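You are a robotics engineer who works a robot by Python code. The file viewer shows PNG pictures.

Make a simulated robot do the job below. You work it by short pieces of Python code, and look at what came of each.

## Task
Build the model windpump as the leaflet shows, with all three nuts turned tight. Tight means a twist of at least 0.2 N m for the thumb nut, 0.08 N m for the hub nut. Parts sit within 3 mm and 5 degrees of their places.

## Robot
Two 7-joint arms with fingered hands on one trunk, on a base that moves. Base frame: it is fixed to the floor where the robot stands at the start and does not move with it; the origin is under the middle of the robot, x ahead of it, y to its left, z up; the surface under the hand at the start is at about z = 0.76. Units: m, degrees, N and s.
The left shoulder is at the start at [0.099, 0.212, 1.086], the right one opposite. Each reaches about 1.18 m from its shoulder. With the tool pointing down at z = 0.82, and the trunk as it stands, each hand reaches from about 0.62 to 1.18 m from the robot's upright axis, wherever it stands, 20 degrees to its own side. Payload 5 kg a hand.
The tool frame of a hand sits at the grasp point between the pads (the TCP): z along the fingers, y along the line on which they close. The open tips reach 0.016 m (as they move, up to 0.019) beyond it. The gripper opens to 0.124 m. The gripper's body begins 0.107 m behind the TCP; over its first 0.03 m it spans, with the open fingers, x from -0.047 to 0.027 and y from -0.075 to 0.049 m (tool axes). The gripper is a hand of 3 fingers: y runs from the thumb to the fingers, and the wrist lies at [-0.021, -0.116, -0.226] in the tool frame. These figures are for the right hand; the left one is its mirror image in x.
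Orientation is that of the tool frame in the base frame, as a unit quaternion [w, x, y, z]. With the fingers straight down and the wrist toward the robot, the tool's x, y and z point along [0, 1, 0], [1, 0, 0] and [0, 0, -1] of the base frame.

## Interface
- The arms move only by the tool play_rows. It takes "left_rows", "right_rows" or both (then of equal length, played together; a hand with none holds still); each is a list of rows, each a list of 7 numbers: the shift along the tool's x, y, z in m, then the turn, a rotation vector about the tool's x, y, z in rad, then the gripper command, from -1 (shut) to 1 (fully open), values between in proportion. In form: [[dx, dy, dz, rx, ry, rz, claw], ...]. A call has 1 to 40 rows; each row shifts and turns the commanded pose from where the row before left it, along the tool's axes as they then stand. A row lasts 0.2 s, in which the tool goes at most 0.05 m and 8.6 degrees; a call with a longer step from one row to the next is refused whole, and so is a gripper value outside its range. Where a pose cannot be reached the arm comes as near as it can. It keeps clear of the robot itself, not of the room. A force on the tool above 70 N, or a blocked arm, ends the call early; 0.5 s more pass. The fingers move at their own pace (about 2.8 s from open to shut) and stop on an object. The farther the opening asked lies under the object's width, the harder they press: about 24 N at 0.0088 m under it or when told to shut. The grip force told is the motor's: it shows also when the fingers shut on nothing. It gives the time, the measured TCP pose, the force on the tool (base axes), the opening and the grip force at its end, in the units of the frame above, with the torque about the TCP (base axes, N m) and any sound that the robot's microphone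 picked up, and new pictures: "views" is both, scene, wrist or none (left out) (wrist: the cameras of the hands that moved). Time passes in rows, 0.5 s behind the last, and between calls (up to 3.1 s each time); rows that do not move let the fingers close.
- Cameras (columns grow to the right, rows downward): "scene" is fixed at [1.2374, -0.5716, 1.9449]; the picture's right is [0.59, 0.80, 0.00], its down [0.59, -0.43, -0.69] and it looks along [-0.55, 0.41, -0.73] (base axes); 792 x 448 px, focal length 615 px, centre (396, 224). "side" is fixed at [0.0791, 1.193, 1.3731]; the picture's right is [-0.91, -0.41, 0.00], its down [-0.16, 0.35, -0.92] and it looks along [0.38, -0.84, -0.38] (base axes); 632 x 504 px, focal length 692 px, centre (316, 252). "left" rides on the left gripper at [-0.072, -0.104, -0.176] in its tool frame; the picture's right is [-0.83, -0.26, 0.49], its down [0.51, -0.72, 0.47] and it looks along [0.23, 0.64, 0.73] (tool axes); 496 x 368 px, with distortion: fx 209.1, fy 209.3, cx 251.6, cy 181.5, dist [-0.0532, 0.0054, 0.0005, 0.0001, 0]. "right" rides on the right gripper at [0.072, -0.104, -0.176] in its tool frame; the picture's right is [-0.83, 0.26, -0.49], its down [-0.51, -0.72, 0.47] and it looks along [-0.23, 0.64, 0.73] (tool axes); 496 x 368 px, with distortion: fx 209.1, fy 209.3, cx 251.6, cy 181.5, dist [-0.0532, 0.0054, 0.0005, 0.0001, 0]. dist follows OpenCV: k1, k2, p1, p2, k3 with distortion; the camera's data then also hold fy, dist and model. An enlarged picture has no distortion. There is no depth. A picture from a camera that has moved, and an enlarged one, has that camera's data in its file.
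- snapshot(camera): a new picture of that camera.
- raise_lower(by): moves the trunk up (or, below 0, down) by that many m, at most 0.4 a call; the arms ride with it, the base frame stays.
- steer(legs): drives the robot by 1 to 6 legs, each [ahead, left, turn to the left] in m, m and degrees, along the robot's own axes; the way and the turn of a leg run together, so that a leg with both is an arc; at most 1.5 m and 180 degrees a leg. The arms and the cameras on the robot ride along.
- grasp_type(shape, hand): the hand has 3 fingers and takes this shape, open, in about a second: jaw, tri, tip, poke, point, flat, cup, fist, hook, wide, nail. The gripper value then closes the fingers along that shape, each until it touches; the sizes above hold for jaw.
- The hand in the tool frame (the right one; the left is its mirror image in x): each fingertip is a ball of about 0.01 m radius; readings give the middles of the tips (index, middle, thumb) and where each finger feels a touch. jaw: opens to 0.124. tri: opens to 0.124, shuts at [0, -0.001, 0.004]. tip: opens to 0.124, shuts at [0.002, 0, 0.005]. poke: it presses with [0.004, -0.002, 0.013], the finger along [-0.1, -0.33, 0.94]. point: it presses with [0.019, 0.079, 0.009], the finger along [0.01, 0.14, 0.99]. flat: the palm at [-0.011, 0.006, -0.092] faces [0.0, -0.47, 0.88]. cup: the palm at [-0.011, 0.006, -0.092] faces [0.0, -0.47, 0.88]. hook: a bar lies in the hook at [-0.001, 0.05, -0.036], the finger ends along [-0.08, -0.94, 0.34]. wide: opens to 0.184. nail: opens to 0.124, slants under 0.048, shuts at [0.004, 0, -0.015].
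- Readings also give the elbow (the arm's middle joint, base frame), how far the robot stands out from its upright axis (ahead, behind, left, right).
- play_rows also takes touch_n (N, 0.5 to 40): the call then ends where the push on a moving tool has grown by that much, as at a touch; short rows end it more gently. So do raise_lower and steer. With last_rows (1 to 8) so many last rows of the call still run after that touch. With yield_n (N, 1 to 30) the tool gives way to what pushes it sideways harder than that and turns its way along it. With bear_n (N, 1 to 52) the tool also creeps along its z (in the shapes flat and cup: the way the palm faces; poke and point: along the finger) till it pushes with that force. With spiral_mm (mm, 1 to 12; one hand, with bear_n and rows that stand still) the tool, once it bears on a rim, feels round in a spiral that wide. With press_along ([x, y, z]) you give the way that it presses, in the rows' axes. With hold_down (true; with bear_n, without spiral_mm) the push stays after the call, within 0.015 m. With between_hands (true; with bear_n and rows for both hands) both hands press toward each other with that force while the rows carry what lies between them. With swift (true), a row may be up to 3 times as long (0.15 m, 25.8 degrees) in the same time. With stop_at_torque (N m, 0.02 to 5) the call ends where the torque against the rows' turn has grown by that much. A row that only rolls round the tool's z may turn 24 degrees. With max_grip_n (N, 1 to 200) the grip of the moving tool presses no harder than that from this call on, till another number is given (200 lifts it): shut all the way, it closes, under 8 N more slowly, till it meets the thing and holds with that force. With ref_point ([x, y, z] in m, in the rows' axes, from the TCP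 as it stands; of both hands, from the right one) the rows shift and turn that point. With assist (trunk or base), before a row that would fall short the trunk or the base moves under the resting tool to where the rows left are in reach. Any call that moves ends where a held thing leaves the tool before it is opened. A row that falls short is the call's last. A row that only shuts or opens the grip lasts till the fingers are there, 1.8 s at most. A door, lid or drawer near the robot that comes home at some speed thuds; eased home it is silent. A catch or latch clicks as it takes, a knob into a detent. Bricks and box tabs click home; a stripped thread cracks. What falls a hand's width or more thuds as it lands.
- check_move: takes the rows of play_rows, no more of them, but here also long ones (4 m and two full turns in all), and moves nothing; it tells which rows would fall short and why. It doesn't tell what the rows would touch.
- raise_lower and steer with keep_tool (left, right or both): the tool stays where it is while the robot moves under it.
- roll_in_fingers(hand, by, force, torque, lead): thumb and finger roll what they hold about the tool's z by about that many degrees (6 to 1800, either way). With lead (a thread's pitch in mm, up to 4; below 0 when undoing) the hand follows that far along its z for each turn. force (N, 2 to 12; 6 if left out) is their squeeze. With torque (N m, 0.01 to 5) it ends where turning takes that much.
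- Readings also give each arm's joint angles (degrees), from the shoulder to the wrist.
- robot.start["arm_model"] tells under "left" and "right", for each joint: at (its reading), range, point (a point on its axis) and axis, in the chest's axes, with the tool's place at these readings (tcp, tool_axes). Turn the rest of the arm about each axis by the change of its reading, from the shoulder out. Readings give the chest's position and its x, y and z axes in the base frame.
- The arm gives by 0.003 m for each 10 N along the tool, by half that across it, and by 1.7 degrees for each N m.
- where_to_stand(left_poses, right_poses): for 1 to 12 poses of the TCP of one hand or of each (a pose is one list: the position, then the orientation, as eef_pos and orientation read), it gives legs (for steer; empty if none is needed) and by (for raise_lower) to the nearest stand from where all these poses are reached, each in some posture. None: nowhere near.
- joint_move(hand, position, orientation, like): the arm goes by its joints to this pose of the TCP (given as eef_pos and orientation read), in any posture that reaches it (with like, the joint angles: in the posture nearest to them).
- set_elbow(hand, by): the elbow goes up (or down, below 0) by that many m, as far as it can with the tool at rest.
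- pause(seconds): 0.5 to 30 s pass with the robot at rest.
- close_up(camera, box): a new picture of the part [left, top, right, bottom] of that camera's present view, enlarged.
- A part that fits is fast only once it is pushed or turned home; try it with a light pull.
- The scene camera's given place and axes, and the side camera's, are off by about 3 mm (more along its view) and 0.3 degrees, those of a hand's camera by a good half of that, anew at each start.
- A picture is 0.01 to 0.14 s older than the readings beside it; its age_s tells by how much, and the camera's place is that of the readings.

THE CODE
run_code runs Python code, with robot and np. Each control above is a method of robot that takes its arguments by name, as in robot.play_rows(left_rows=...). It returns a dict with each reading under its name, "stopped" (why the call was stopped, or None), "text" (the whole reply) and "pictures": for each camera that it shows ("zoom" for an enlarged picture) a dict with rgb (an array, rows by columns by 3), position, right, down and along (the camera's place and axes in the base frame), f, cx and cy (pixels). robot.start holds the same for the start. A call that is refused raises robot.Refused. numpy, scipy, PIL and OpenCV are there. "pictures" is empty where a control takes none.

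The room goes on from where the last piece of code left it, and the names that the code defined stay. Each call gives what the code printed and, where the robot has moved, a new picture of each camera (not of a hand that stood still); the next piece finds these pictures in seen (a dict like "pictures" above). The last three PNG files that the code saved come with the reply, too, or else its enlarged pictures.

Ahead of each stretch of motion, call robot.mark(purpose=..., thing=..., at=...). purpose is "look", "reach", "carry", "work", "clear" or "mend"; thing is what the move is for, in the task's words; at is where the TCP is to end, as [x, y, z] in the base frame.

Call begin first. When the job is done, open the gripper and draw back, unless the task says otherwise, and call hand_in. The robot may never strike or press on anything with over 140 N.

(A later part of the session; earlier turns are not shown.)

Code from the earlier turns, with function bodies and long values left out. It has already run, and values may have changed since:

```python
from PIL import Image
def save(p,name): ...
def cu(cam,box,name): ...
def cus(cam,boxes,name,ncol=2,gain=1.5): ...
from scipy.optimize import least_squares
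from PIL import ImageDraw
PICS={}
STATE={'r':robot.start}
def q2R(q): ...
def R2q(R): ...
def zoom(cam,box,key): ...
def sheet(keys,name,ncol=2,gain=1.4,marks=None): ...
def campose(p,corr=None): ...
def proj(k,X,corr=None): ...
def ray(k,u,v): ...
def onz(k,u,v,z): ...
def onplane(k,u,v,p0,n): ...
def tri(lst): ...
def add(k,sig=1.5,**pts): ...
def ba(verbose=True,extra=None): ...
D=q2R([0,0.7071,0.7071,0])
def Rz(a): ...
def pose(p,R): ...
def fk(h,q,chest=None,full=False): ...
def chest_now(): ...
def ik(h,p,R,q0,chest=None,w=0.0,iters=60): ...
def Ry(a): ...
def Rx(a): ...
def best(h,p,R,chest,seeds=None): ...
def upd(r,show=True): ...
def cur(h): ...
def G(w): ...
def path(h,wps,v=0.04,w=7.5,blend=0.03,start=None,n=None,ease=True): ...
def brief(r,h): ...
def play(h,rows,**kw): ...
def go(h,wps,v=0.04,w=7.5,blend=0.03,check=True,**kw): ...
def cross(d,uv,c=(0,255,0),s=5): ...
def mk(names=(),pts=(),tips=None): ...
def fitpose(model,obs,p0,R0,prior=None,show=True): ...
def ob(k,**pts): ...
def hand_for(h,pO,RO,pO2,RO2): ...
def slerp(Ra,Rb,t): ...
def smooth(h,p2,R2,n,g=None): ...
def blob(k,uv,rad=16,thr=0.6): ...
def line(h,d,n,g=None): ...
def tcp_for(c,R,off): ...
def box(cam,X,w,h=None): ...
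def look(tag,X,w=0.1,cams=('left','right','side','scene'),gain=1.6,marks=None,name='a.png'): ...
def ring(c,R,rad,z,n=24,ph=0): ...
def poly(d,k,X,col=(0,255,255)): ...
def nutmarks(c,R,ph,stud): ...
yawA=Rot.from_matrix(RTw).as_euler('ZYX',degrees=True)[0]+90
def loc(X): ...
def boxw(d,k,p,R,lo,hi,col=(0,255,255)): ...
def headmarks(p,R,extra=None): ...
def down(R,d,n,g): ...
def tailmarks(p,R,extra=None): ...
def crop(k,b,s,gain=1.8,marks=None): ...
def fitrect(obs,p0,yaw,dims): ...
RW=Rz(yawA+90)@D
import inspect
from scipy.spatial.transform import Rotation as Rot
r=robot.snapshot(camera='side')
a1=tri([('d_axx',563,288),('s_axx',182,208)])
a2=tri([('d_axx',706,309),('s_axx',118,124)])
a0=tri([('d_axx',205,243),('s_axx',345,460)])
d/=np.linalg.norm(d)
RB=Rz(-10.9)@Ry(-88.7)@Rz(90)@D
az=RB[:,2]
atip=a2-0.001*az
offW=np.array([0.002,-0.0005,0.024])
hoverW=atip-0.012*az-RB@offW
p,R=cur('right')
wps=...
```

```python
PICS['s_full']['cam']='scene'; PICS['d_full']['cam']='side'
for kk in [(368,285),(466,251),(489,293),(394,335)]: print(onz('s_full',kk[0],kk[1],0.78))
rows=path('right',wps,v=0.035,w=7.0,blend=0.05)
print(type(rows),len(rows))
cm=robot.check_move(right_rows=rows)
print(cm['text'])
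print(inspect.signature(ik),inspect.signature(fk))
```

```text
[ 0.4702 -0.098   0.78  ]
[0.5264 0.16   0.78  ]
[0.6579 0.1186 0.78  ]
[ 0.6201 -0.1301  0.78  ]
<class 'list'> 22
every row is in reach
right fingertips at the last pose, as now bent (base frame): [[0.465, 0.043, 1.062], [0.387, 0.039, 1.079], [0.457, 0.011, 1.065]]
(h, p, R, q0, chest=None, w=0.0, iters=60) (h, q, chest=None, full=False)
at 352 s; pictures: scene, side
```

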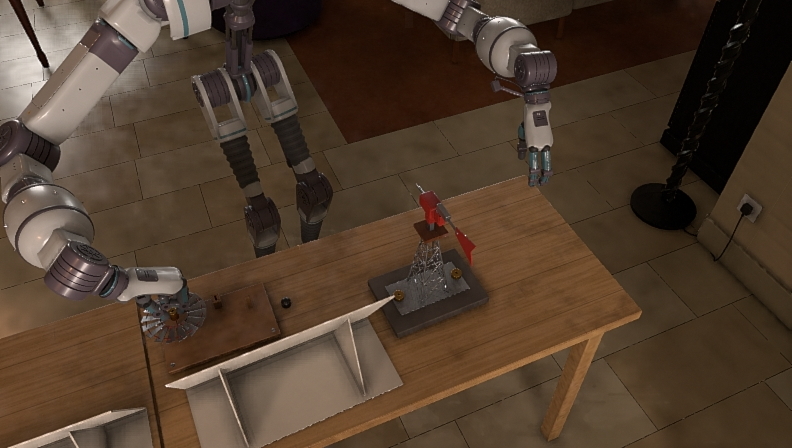

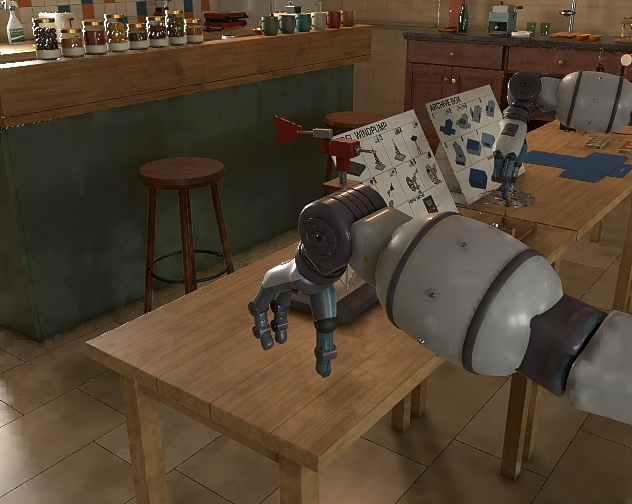

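```python
robot.mark(purpose='carry',thing='wheel',at=[float(x) for x in hoverW+0.047*az])
r=go('right',wps,v=0.035,w=7.0,blend=0.05)
print(r['text'][:1800])
look('w6',atip-0.015*az,0.16,cams=('right','side','scene'))
```

```text
t 357.0 stopped: None | right [0.4569 0.027  1.0625] z-axis [ 0.9823 -0.1857 -0.0261] y-axis [0.1859 0.9825 0.0061] 
 F [-0.3, -0.1, -0.8] T [-0.02, 0.03, -0.02] open 0.0151 grip 16.7 q [37.5, 12.9, -33.5, 126.6, -5.8, -44.7, -66.0] elbow [-0.0439, -0.2999, 0.8376] 
 tips [[0.0018, 0.0159, 0.0052], [-0.0117, -0.0034, -0.0715], [0.0003, -0.0157, 0.003]]
  > right_touch: [[0.0048, 0.0098, 0.0047], -, [0.0038, -0.0096, 0.0033]]
  > right joints allow a turn about the tool's z of: [310.0, -190.0]
t: 357.0
left_eef_pos: [0.4598, 0.4228, 0.8702]
left_orientation: [-0.001, 0.845, 0.535, 0.002]
left_force: [-0.3, -0.7, 0.3]
left_torque: [0.01, -0.02, 0.02]
left_opening: 0.0847
left_grasp_force: 0.1
left_shape: jaw
left_fingertips: [[-0.0096, 0.0519, 0.0045], [0.0154, 0.0518, 0.0053], [-0.0002, -0.0529, 0.0042]]
left_joint angles: [42.7, 55.1, -16.9, 100.0, 63.1, -64.2, -7.8]
left_elbow: [-0.0619, 0.5993, 1.0268]
right_eef_pos: [0.4569, 0.027, 1.0625]
right_orientation: [0.695, 0.069, 0.713, -0.063]
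right_force: [-0.3, -0.1, -0.8]
right_torque: [-0.02, 0.03, -0.02]
right_opening: 0.0151
right_grasp_force: 16.7
right_shape: tip
right_fingertips: [[0.0018, 0.0159, 0.0052], [-0.0117, -0.0034, -0.0715], [0.0003, -0.0157, 0.003]]
right_touch: [[0.0048, 0.0098, 0.0047], -, [0.0038, -0.0096, 0.0033]]
right_joint angles: [37.5, 12.9, -33.5, 126.6, -5.8, -44.7, -66.0]
right_elbow: [-0.0439, -0.2999, 0.8376]
right joints allow a turn about the tool's z of: [310.0, -190.0]
trunk travel left (down, up): [-0.475, 0.089]
robot x, y, heading: [-0.2503, 0.0024, -0.2]
stands out: [0.801, 0.26, 0.69, 0.383]
chest position: [-0.2088, -0.0008, 1.2919]
chest axes: [[0.9204, -0.0012, -0.3911], [0.0013, 1.0, 0.0001], [0.3911, -0.0006, 0.9204]]
at 357 s; pictures: scene, right, side, a.png
```

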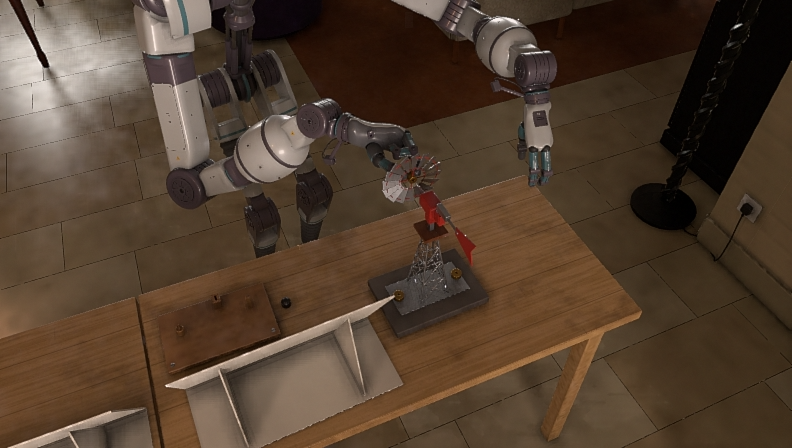

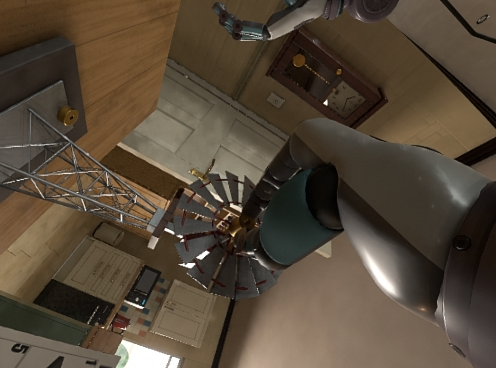

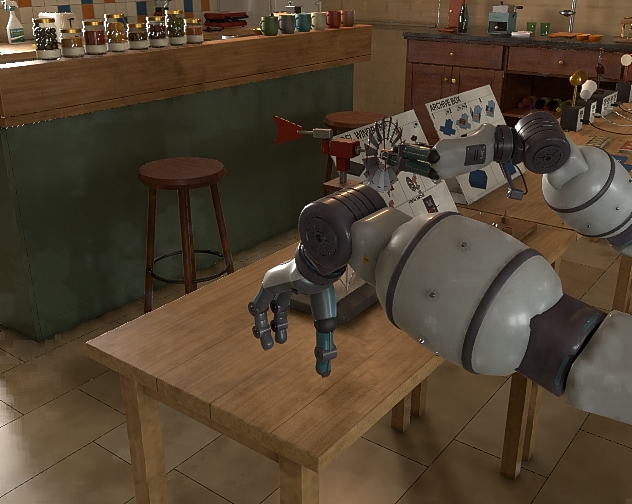

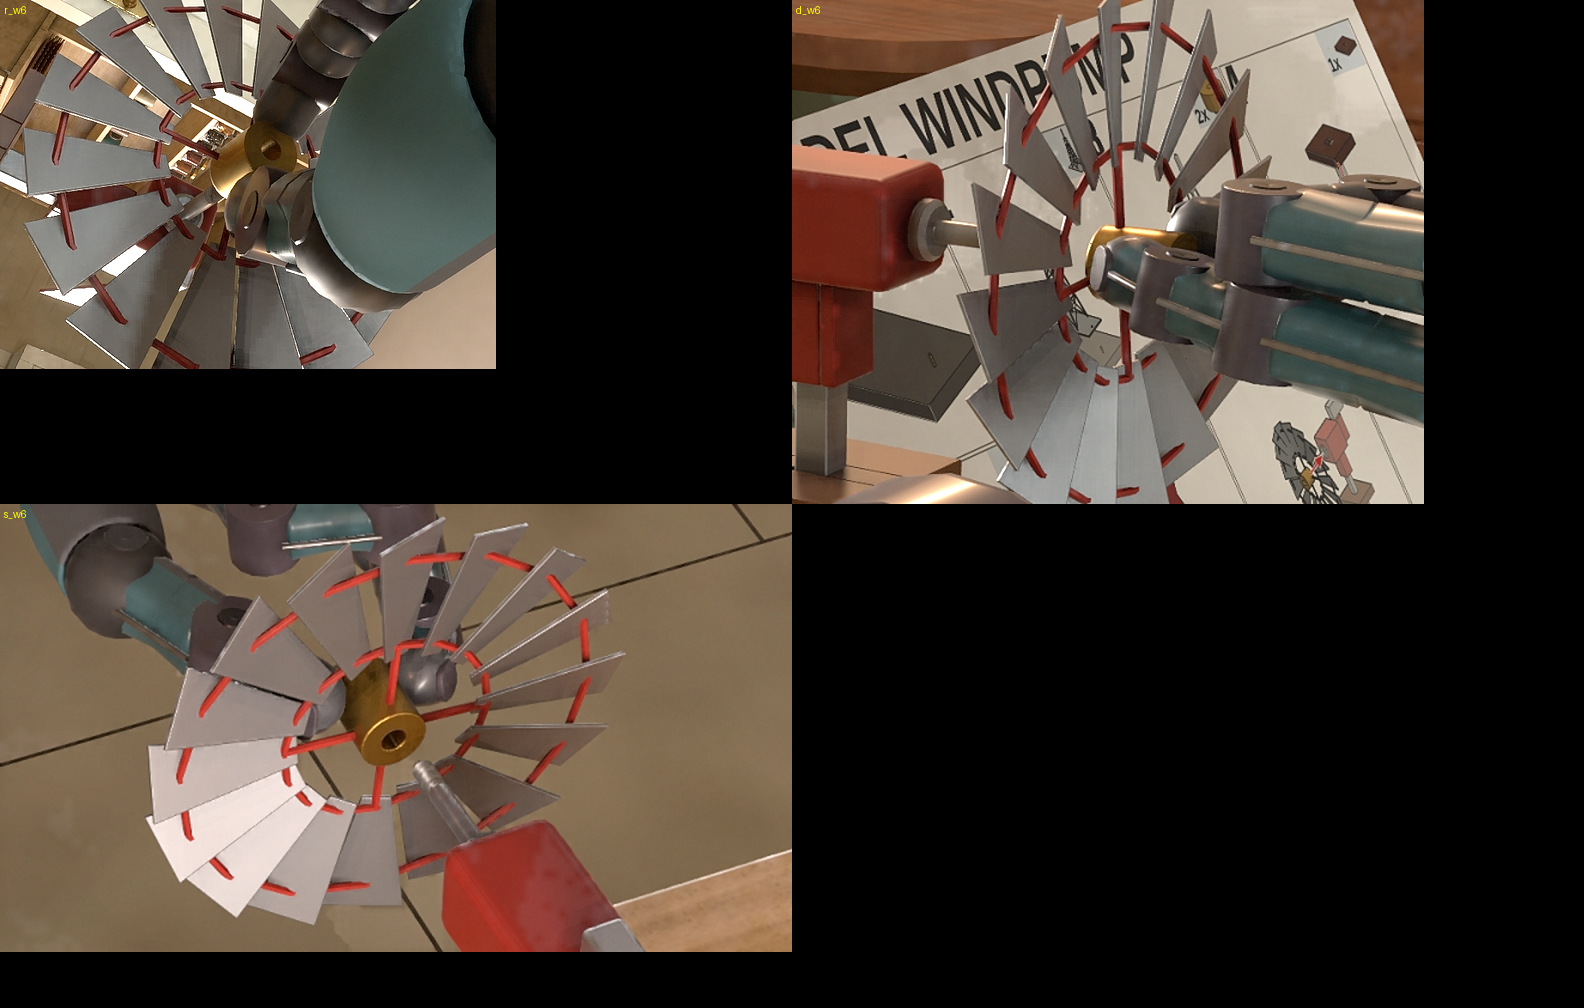

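```python
look('w7',atip-0.012*az,0.075,cams=('right','side','scene'))
sheet(['d_w7','s_w7'],'a.png',gain=1.4)
sheet(['r_w7'],'b.png',gain=1.2,ncol=1)
```

```text
at 357 s; pictures: a.png, b.png
```

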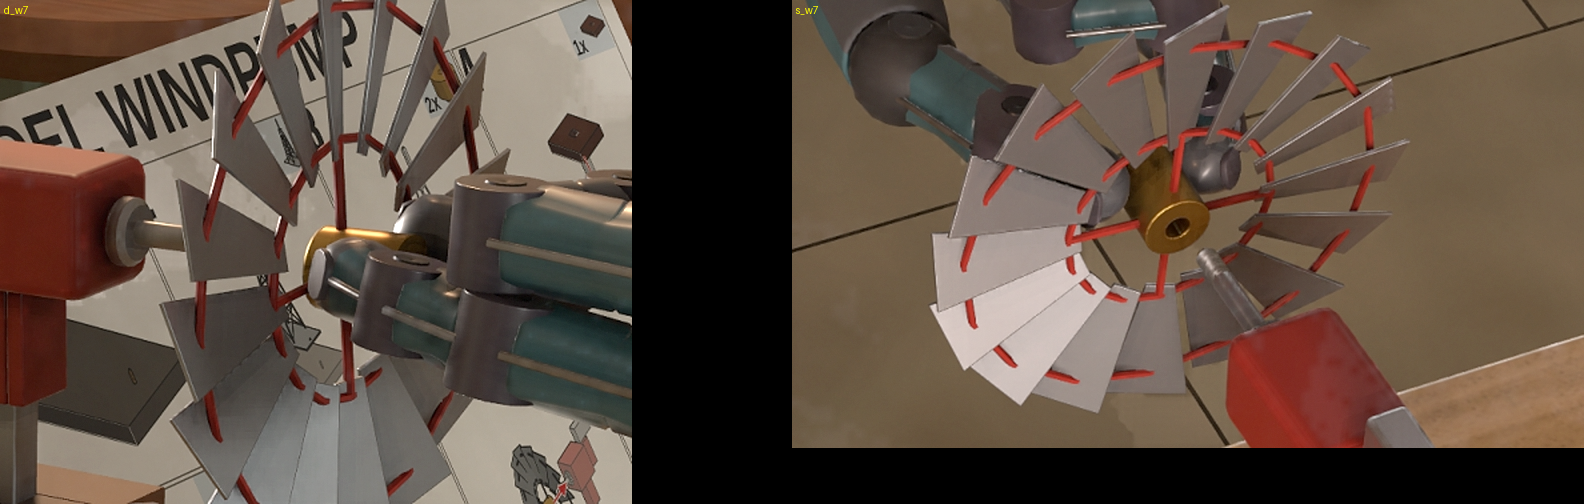

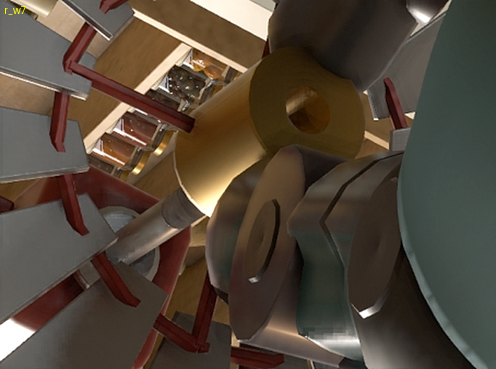

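```python
tT=tri([('s_w7',391,134),('d_w7',338,139)]);tB=tri([('s_w7',369,295),('d_w7',350,398)]);tP=tri([('s_w7',477,192),('d_w7',275,306)])
print(tT,tB,tP,(tT+tB)/2,np.linalg.norm(tT-tB))
# ring points
outer={'s_w7':[(247,136),(283,106),(322,82),(404,48),(440,44),(480,44),(525,57),(545,68),(565,94),(576,112),(578,145),(562,207),(521,268),(393,357),(322,375),(286,379),(222,365),(183,326),(173,268),(196,202)],
       'd_w7':[(234,135),(280,52),(207,236),(201,345),(218,438),(242,474),(390,482),(434,428),(476,168),(468,112),(436,40),(398,8),(340,5)]}
inner={'s_w7':[(391,134),(277,241),(369,295),(477,192),(422,131),(446,139),(301,289),(333,297),(282,271),(292,211),(350,152),(320,178),(452,240)],
       'd_w7':[(338,139),(350,398),(275,306),(303,387),(330,402),(366,383),(283,354),(360,138),(388,156),(312,168),(292,205),(279,238)]}
def circ_res(k,uv,c,Rw,rad):
    th=np.linspace(0,2*np.pi,720)
    X=c+np.outer(np.cos(th),Rw[:,0])*rad+np.outer(np.sin(th),Rw[:,1])*rad
    o,Rc=campose(PICS[k]); p=PICS[k]; Y=(X-o)@Rc
    U=np.c_[p['cx']+p['f']*Y[:,0]/Y[:,2],p['cy']+p['f']*Y[:,1]/Y[:,2]]
    out=[]
    for q in uv:
        dd_=U-np.array(q); i=np.argmin((dd_**2).sum(1)); t=U[(i+1)%719]-U[i-1]; t/=np.linalg.norm(t)
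        out.append(dd_[i,0]*t[1]-dd_[i,1]*t[0])
    return out
def resW(x):
    c=x[:3]; Rw=RB@Rot.from_rotvec([x[3],x[4],0]).as_matrix()
    out=[]
    for k in outer: out+=circ_res(k,outer[k],c,Rw,x[5])+circ_res(k,inner[k],c,Rw,x[6])
    out+=list(3*(proj('s_w7',c+x[7]*Rw[:,2])-np.array([385.5,227])))
    return np.array(out)
s=least_squares(resW,np.r_[(tT+tB)/2,0,0,0.06,0.03,0.005],loss='soft_l1',f_scale=1.5,x_scale=[1e-3]*3+[1e-2]*2+[1e-3]*3)
print(s.x,np.degrees(s.x[3:5]),np.round(resW(s.x),1))
cW=s.x[:3]; RWh=RB@Rot.from_rotvec([s.x[3],s.x[4],0]).as_matrix(); rear=cW+s.x[7]*RWh[:,2]
print('rear',rear,'axis',RWh[:,2],'offset in RB',RB.T@(atip-rear))
p,R=cur('right'); print('in tool',R.T@(rear-p),R.T@RWh[:,2])
print(proj('s_w7',a2),proj('s_w7',a1))
```

```text
[0.4775 0.0261 1.0888] [0.473  0.0236 1.0289] [0.4814 0.0531 1.0567] [0.4753 0.0249 1.0589] 0.060130593674788034
[0.4751 0.0245 1.0589 0.0245 0.0398 0.0594 0.0295 0.0047] [1.4027 2.2796] [-0.6 -0.6 -1.1  1.1 -0.6 -0.2 -0.7  0.5 -1.6  1.3 -0.9 -1.  -0.7 -0.7 -1.9  0.2  1.6  0.5 -0.3 -1.4  0.3 -0.1  2.1  0.1 -0.  -3.3 -0.6 -0.5 -0.1 -4.5 -1.6
 -5.3 -0.   0.9  0.7  0.1 -1.3 -2.   5.2  7.8 -0.5 -1.7 -4.5 -5.5 -3.6 -1.2 -2.6 -2.2 -0.   0.  -1.7  0.4 -1.  -0.4 -0.6  2.4  2.  -1.2 -0.9  0.5]
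rear [0.4797 0.0235 1.0586] axis [ 0.9751 -0.2127 -0.0624] offset in RB [-0.0027  0.0009  0.0145]
in tool [0.0033 0.0008 0.0231] [ 0.0362 -0.0281  0.999 ]
[414.4537 255.705 ] [430.9301 277.0384]
at 357 s; pictures: none, as the robot has not moved
```

```python
p,R=cur('right')
RBt=Rz(-11.1)@Ry(-88.4)@Rz(90)@D
print(RBt[:,2])
p2,R2=hand_for('right',rear,RWh,atip-0.003*az,RBt)
print(p2-p, np.degrees(Rot.from_matrix(R.T@R2).as_rotvec()))
rows=smooth('right',p2,R2,4)
print(np.round(rows,4))
r=play('right',rows,touch_n=2.0)
look('w8',atip-0.005*az,0.05,cams=('right','side','scene'))
crop('s_w8',[330,160,490,300],4)
sheet(['d_w8','s_w8','r_w8','s_w8x'],'a.png',gain=1.3)
```

```text
[ 0.9809 -0.1924 -0.0279]
[ 0.0113 -0.0018  0.0017] [-1.2145 -1.9724 -0.0061]
[[-0.0003  0.0001  0.0017 -0.0031 -0.005  -0.     -1.    ]
 [-0.0007  0.0001  0.004  -0.0075 -0.0122 -0.     -1.    ]
 [-0.0006  0.0001  0.004  -0.0075 -0.0122 -0.     -1.    ]
 [-0.0002  0.      0.0017 -0.0031 -0.005  -0.     -1.    ]]
t 358.3 stopped: None | right [0.4682 0.0253 1.0658] z-axis [ 0.9865 -0.1635  0.0042] y-axis [0.1635 0.9865 0.0003] 
 F [0.4, 0.2, -0.8] T [-0.02, 0.03, 0.0] open 0.0151 grip 15.9 q [38.3, 13.6, -33.0, 125.1, -3.9, -41.6, -67.6] elbow [-0.0388, -0.3041, 0.8415] 
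 tips [[0.0018, 0.0159, 0.0052], [-0.0117, -0.0034, -0.0715], [0.0003, -0.0157, 0.003]]
  > right_touch: [[0.0054, 0.0103, 0.0051], -, [0.0042, -0.0102, 0.0043]]
  > right joints allow a turn about the tool's z of: [300.0, -100.0]
at 358 s; pictures: scene, right, side, a.png
```

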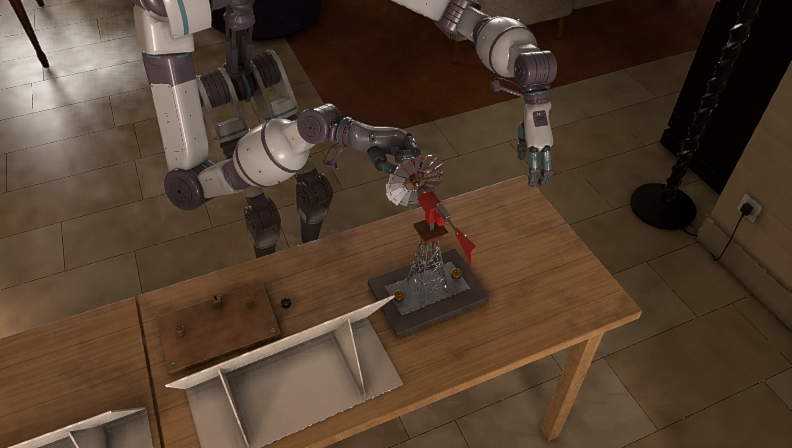

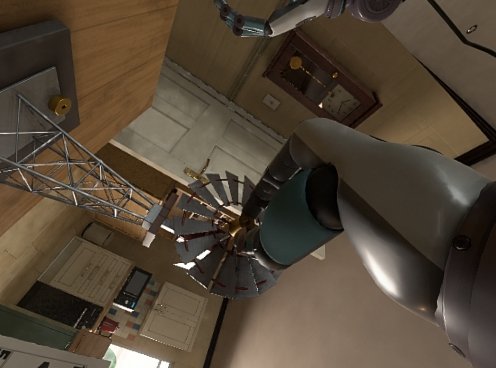

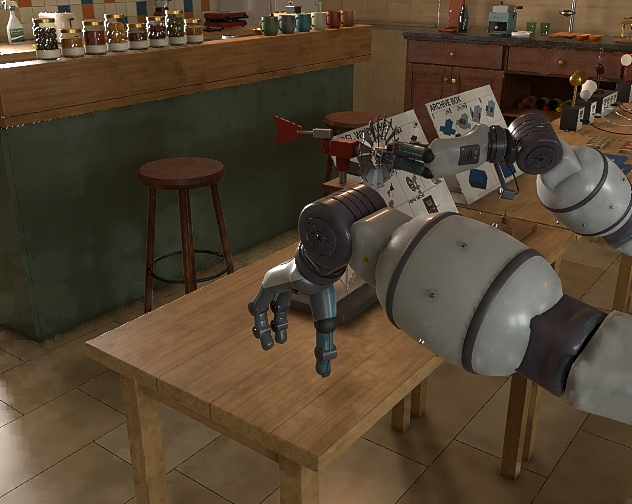

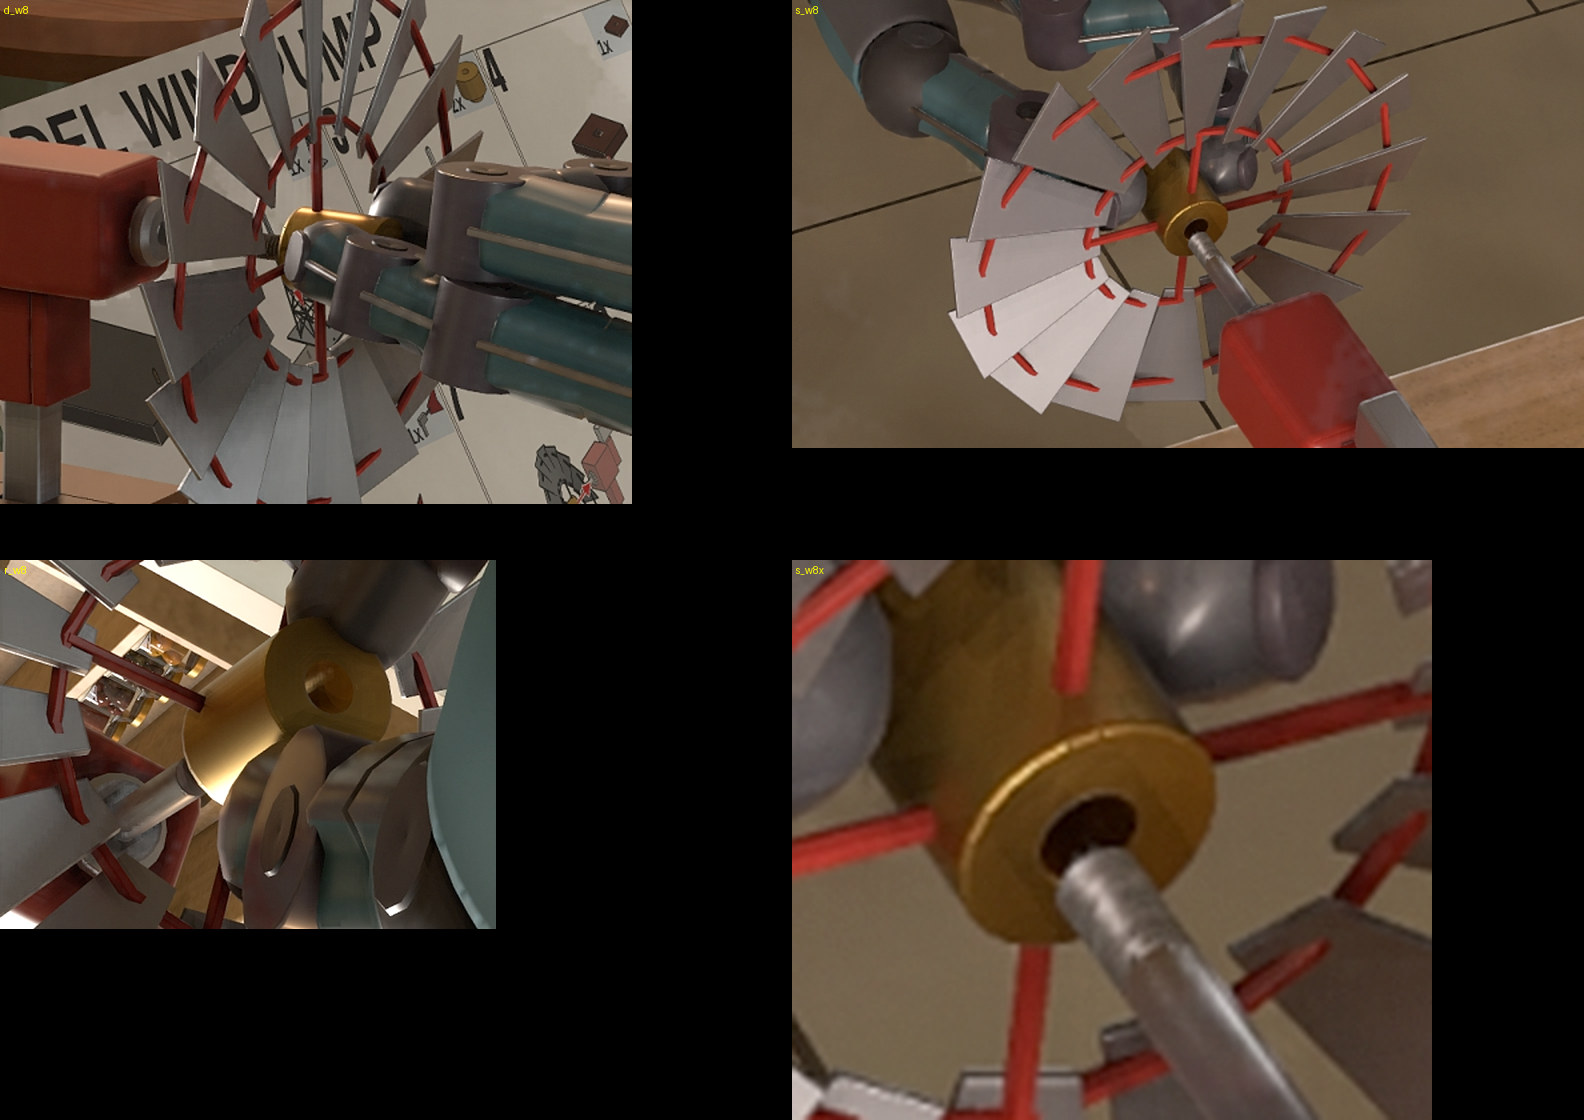

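```python
tT=tri([('s_w8',408,135),('d_w8',318,122)]);tB=tri([('s_w8',387,298),('d_w8',324,378)]);tP=tri([('s_w8',495,193),('d_w8',253,287)])
print(tT,tB,tP,(tT+tB)/2)
cW=(tT+tB)/2
ex=(tB-tT)/np.linalg.norm(tB-tT); ey=tP-cW; ey-=ex*(ey@ex); ey/=np.linalg.norm(ey); ez=np.cross(ex,ey); print(ez)
rear=cW+0.0047*ez
print(RB.T@(atip-rear))
print(proj('s_w8x',rear),proj('s_w8x',a2),proj('s_w8x',a1),proj('s_w8x',atip-0.003*az))
mk_={'s_w8x':[],}
crop('d_w8',[230,170,410,320],4)
im=Image.fromarray(PICS['d_w8x']['rgb']).convert('RGB'); dr=ImageDraw.Draw(im)
for X in [a1,a2,atip]+[atip-t*az for t in (0.003,0.008,0.015,0.02,0.028)]:
    u,v=proj('d_w8x',X); dr.ellipse([u-2,v-2,u+2,v+2],fill='cyan')
for t in (0.003,0.028):
  for th in np.linspace(0,2*np.pi,60):
    u,v=proj('d_w8x',atip-t*az+0.00915*(np.cos(th)*RB[:,0]+np.sin(th)*RB[:,1])); dr.ellipse([u-1,v-1,u+1,v+1],fill='lime')
im.save('b.png')
im=Image.fromarray(PICS['s_w8x']['rgb']).convert('RGB'); dr=ImageDraw.Draw(im)
for X in [a0,a1,a2,atip]+[atip-t*az for t in (0.003,0.008,0.015,0.02,0.028)]:
    u,v=proj('s_w8x',X); dr.ellipse([u-2,v-2,u+2,v+2],fill='cyan')
for t,rad in ((0.003,0.00915),(0.028,0.00915),(-0.001,0.003),(-0.01,0.003)):
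  for th in np.linspace(0,2*np.pi,60):
    u,v=proj('s_w8x',atip-t*az+rad*(np.cos(th)*RB[:,0]+np.sin(th)*RB[:,1])); dr.ellipse([u-1,v-1,u+1,v+1],fill='lime')
im.save('c.png')
```

```text
[0.4885 0.0256 1.0914] [0.4856 0.0228 1.032 ] [0.4929 0.0525 1.0595] [0.487  0.0242 1.0617]
[ 0.9782 -0.2041 -0.0388]
[ 0.0004 -0.001   0.0027]
[294.8678 273.755 ] [305.8147 318.82  ] [371.7203 404.1535] [278.7906 280.3595]
at 358 s; pictures: b.png, c.png
```

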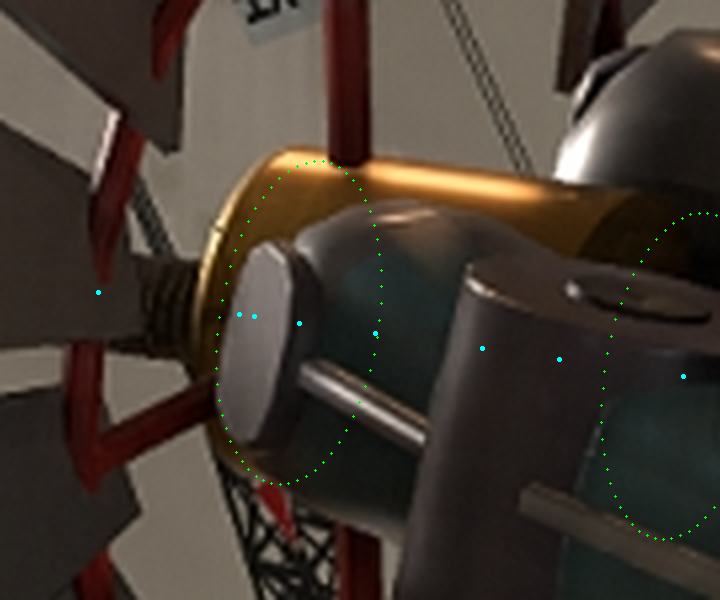

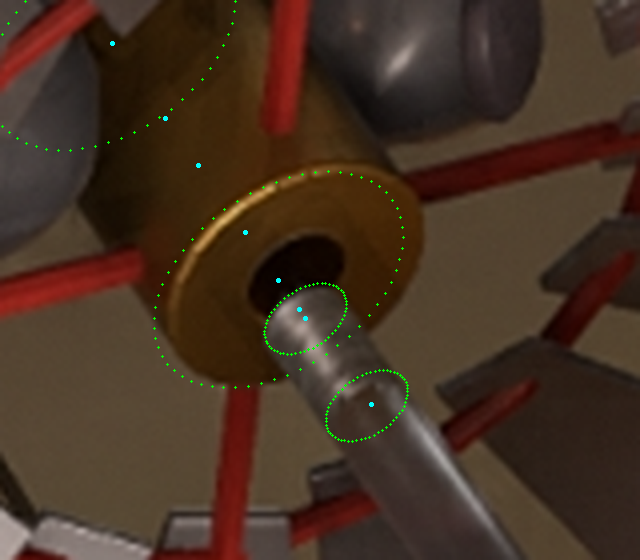

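```python
p,R=cur('right')
axd=np.array([0.9812,-0.1915,-0.026]); axd/=np.linalg.norm(axd)
dz_=R.T@axd
rows=[list(R.T@(RB@np.array([0.0004,-0.0010,0]))+0.0005*dz_)+[0,0,0,-1]]
for stp,n_ in ((0.001,7),(0.002,13),(0.0005,14)):
    rows+=[list(stp*dz_)+[0,0,0,-1]]*n_
pw0=p.copy()
r=play('right',rows,touch_n=2.0)
p,R=cur('right'); print('went',(p-pw0)@axd)
look('w9',atip+0.02*az,0.1,cams=('right','side','scene'))
```

```text
t 361.4 stopped: stopped in row 13 (right hand): the force on the tool changed by as much as was asked; the commanded pose now lies on the row's line, as far along as the tool got | right [0.4816 0.0224 1.0656] z-axis [ 0.9865 -0.1636  0.004 ] y-axis [0.1635 0.9865 0.0032] 
 F [0.5, 0.3, 0.0] T [0.01, -0.06, 0.02] open 0.0151 grip 16.1 q [39.5, 14.1, -32.7, 123.6, -2.8, -40.8, -67.3] elbow [-0.0278, -0.3109, 0.8435] 
 tips [[0.0018, 0.0159, 0.0052], [-0.0117, -0.0034, -0.0715], [0.0003, -0.0157, 0.003]]
  > right_touch: [[0.0049, 0.0103, 0.0049], -, [0.0039, -0.0099, 0.0034]]
  > right joints allow a turn about the tool's z of: [300.0, -180.0]
  > stopped in row 13 (right hand): the force on the tool changed by as much as was asked; the commanded pose now lies on the row's line, as far along as the tool got
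went 0.013707933037862725
at 361 s; pictures: scene, right, side, a.png
```

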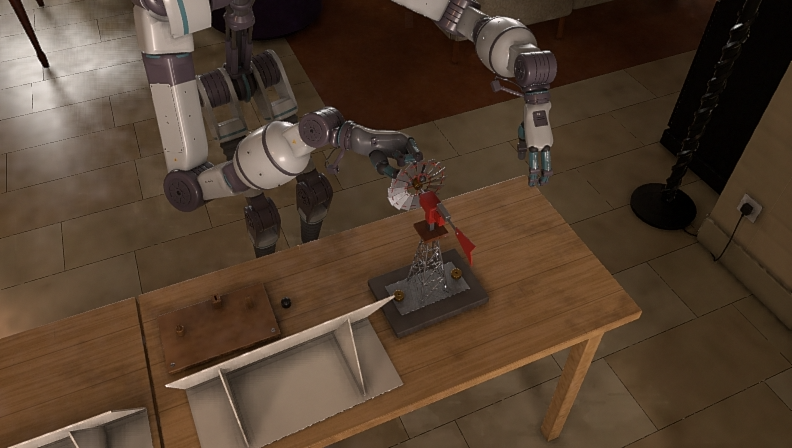

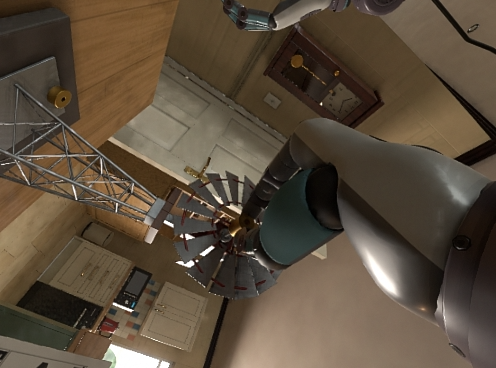

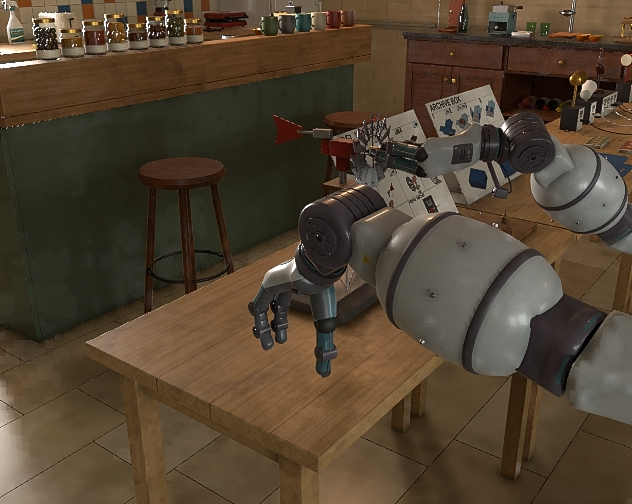

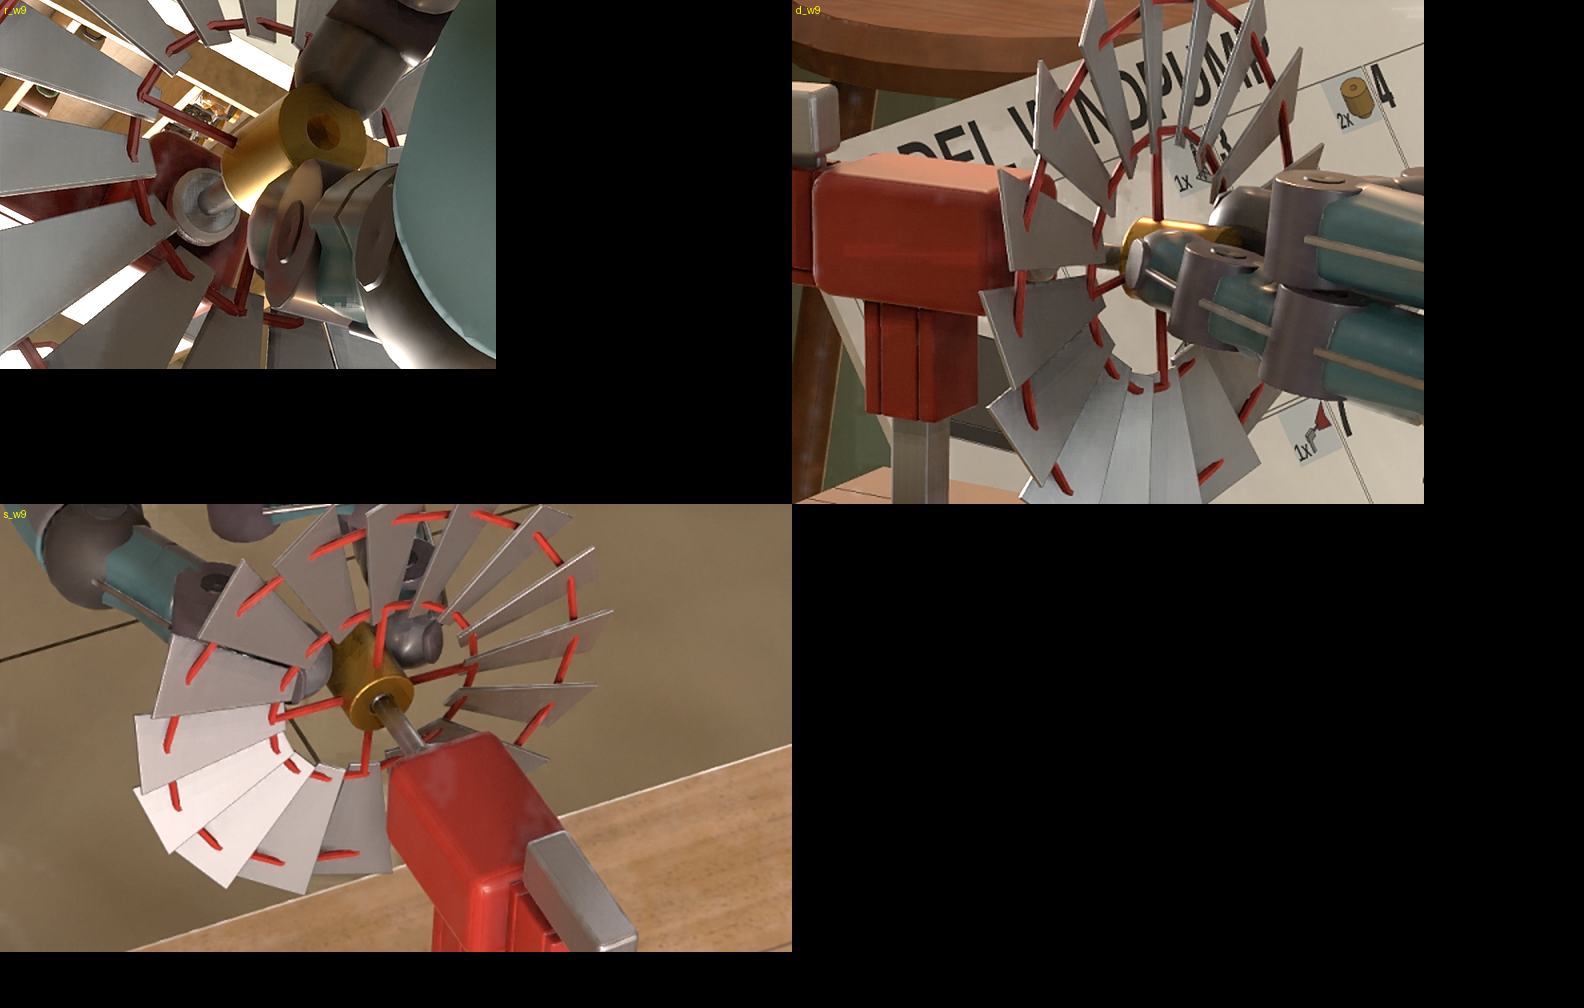

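```python
p,R=cur('right'); dz_=R.T@axd
rows=[]
for stp,n_ in ((0.001,3),(0.0015,11),(0.0005,16)):
    rows+=[list(stp*dz_)+[0,0,0,-1]]*n_
r=play('right',rows,touch_n=2.5)
p,R=cur('right'); print('went',(p-pw0)@axd)
look('w10',atip+0.02*az,0.1,cams=('right','side','scene'))
```

```text
t 367.3 stopped: stopped in row 27 (right hand): the force on the tool changed by as much as was asked; the commanded pose now lies on the row's line, as far along as the tool got | right [0.505  0.0191 1.0663] z-axis [ 0.9865 -0.1635  0.0042] y-axis [0.1635 0.9865 0.0003] 
 F [-0.5, 0.6, -1.2] T [-0.02, 0.04, -0.01] open 0.0142 grip 15.7 q [41.7, 14.5, -32.5, 120.7, -1.4, -39.5, -67.1] elbow [-0.0117, -0.3156, 0.8506] 
 tips [[0.0032, 0.0163, 0.0055], [-0.0117, -0.0034, -0.0715], [0.0003, -0.0157, 0.003]]
  > right_touch: [[0.0052, 0.0086, 0.0056], -, [0.0031, -0.01, 0.0039]]
  > right joints allow a turn about the tool's z of: [300.0, -110.0]
  > stopped in row 27 (right hand): the force on the tool changed by as much as was asked; the commanded pose now lies on the row's line, as far along as the tool got
went 0.03728056451788376
at 367 s; pictures: scene, right, side, a.png
```

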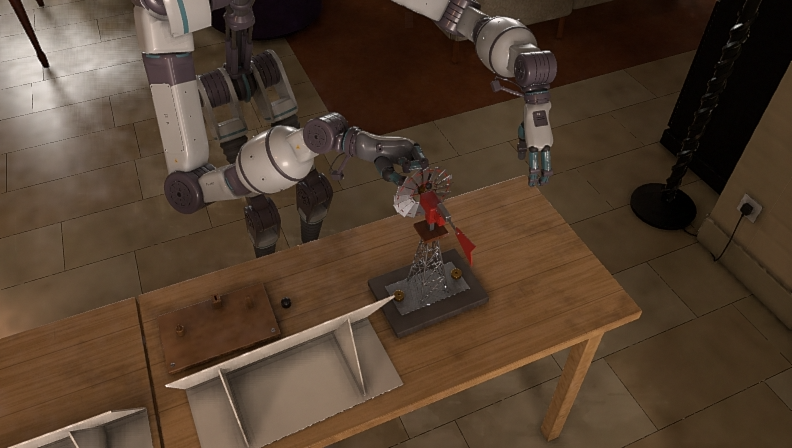

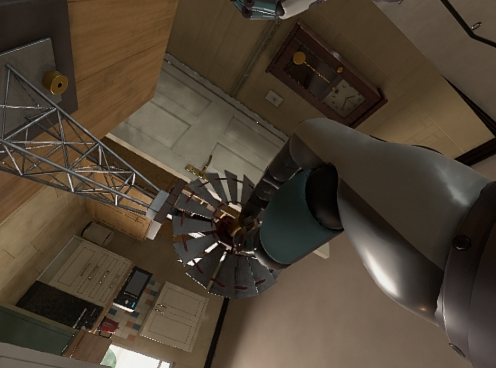

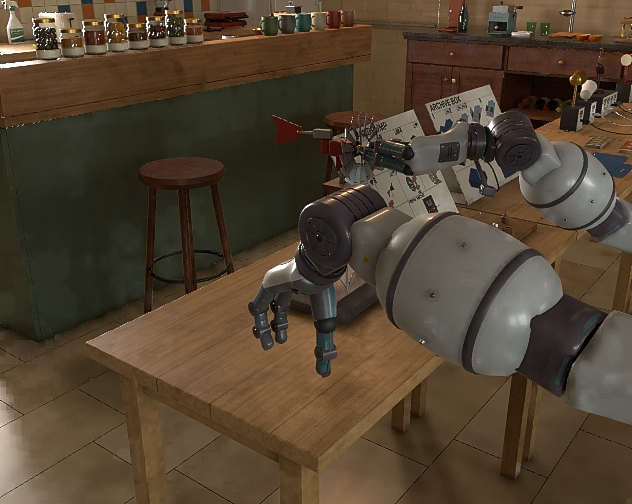

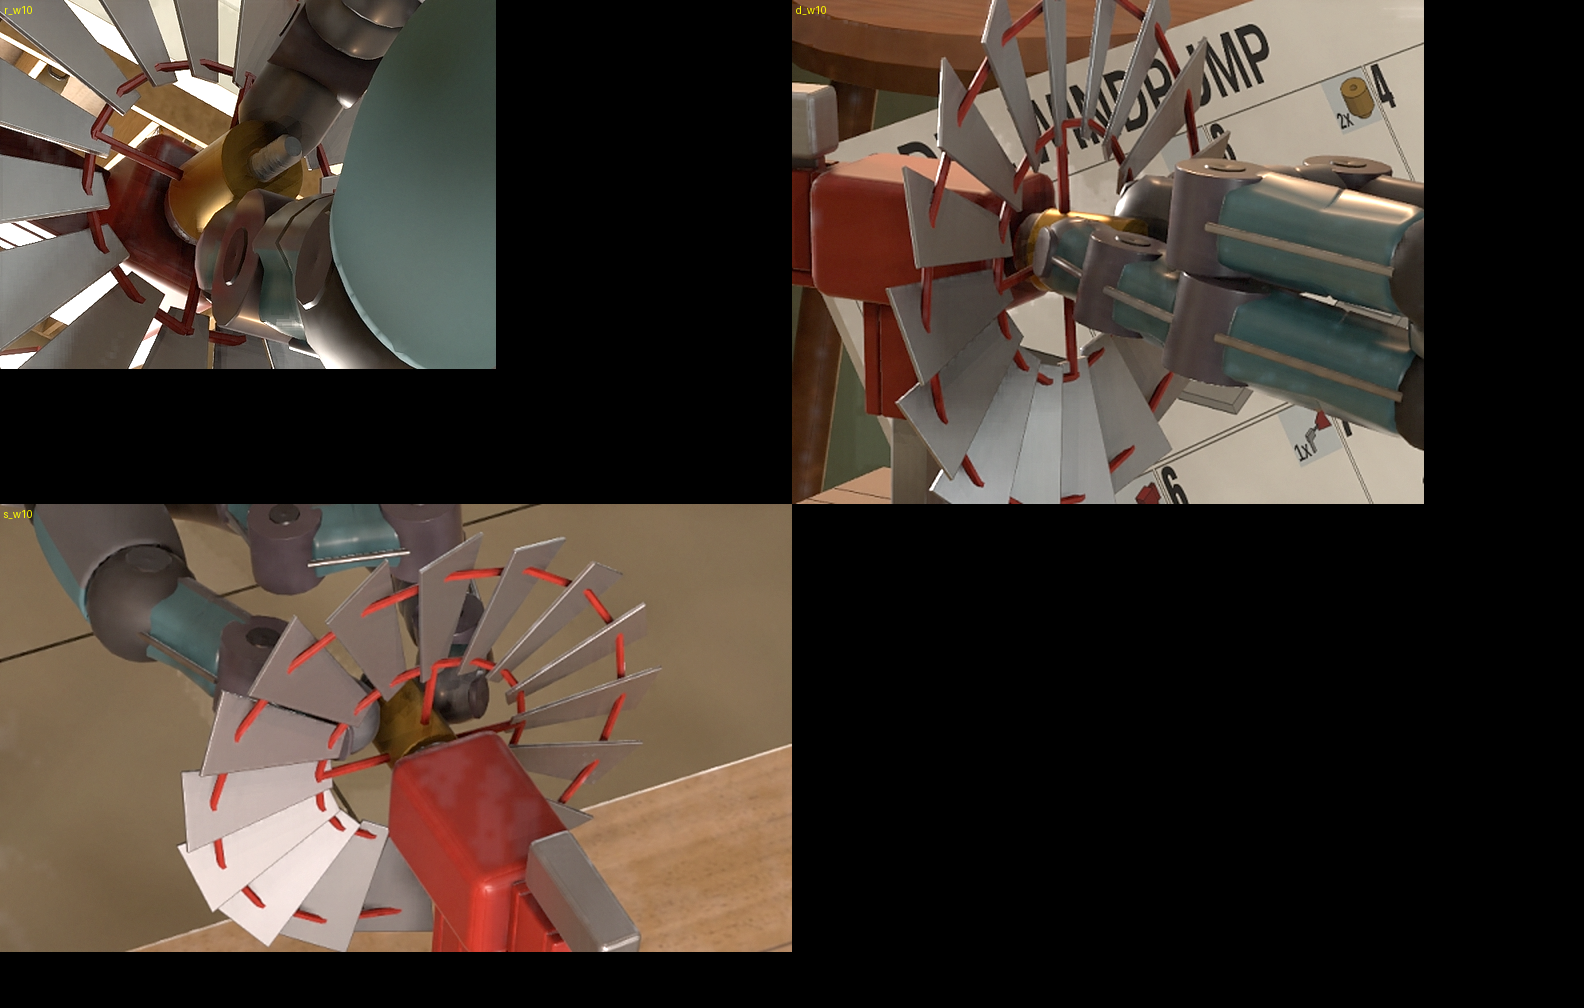

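```python
nH=np.array([0.393,-0.277,0.77])
look('hn',nH,0.05,cams=('right','side','scene'))
def around(k,X,w,s):
    u,v=proj(k,X); print(k,u,v); u=int(u);v=int(v)
    crop(k,[u-w,v-w,u+w,v+w],s,gain=1.0)
around('s_hn',nH,50,5); around('d_nuts2',nH,40,6); around('d_hn',nH,60,4); around('r_hd',nH,40,6)
sheet(['s_hnx','d_nuts2x','d_hnx','r_hdx'],'a.png',gain=2.5)
```

```text
s_hn 396.2062228297583 226.31264890865316
d_nuts2 250.73754450188653 152.86039110850393
d_hn 319.033232235523 253.4336916922883
r_hd 350.72273411277763 53.78351458719594
at 367 s; pictures: a.png
```

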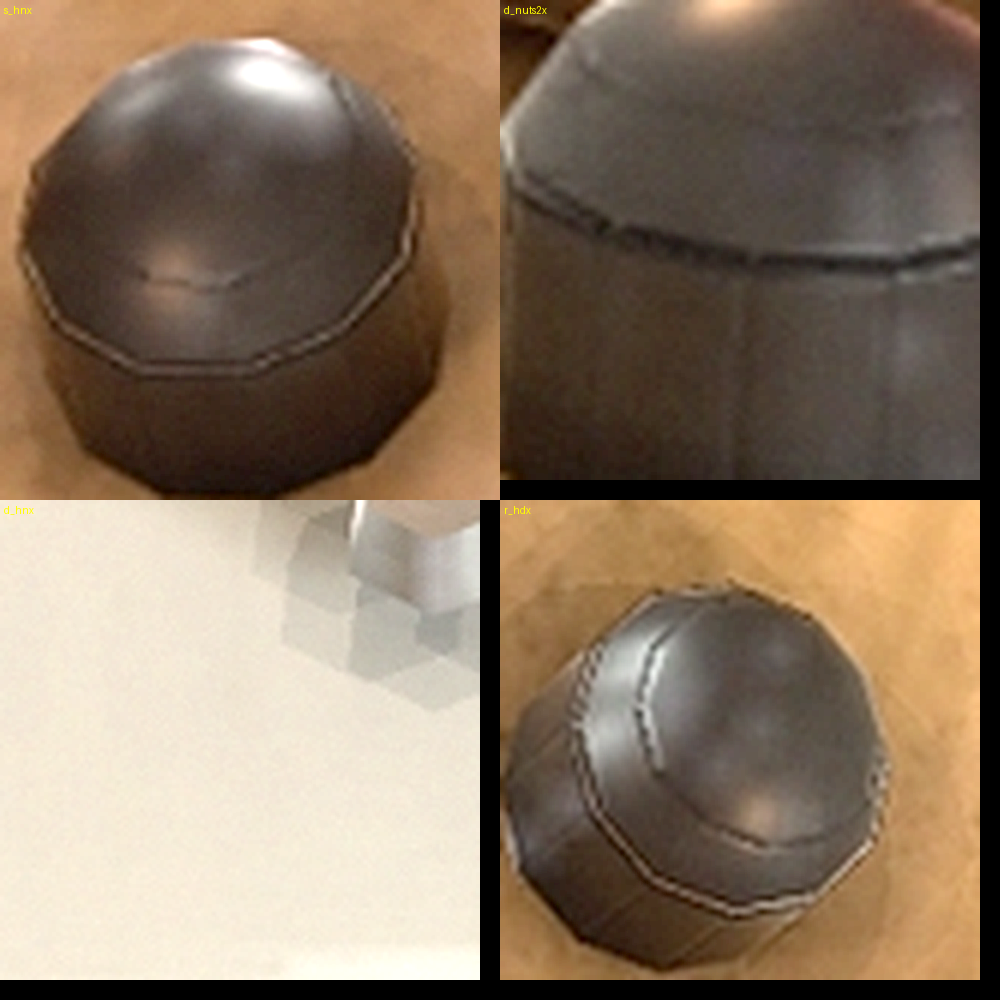

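```python
around('s_hn',nH,62,5); around('d_nuts2',nH,78,4)
sheet(['s_hnx','d_nuts2x'],'a.png',gain=2.5)
```

```text
s_hn 396.2062228297583 226.31264890865316
d_nuts2 250.73754450188653 152.86039110850393
at 367 s; pictures: a.png
```

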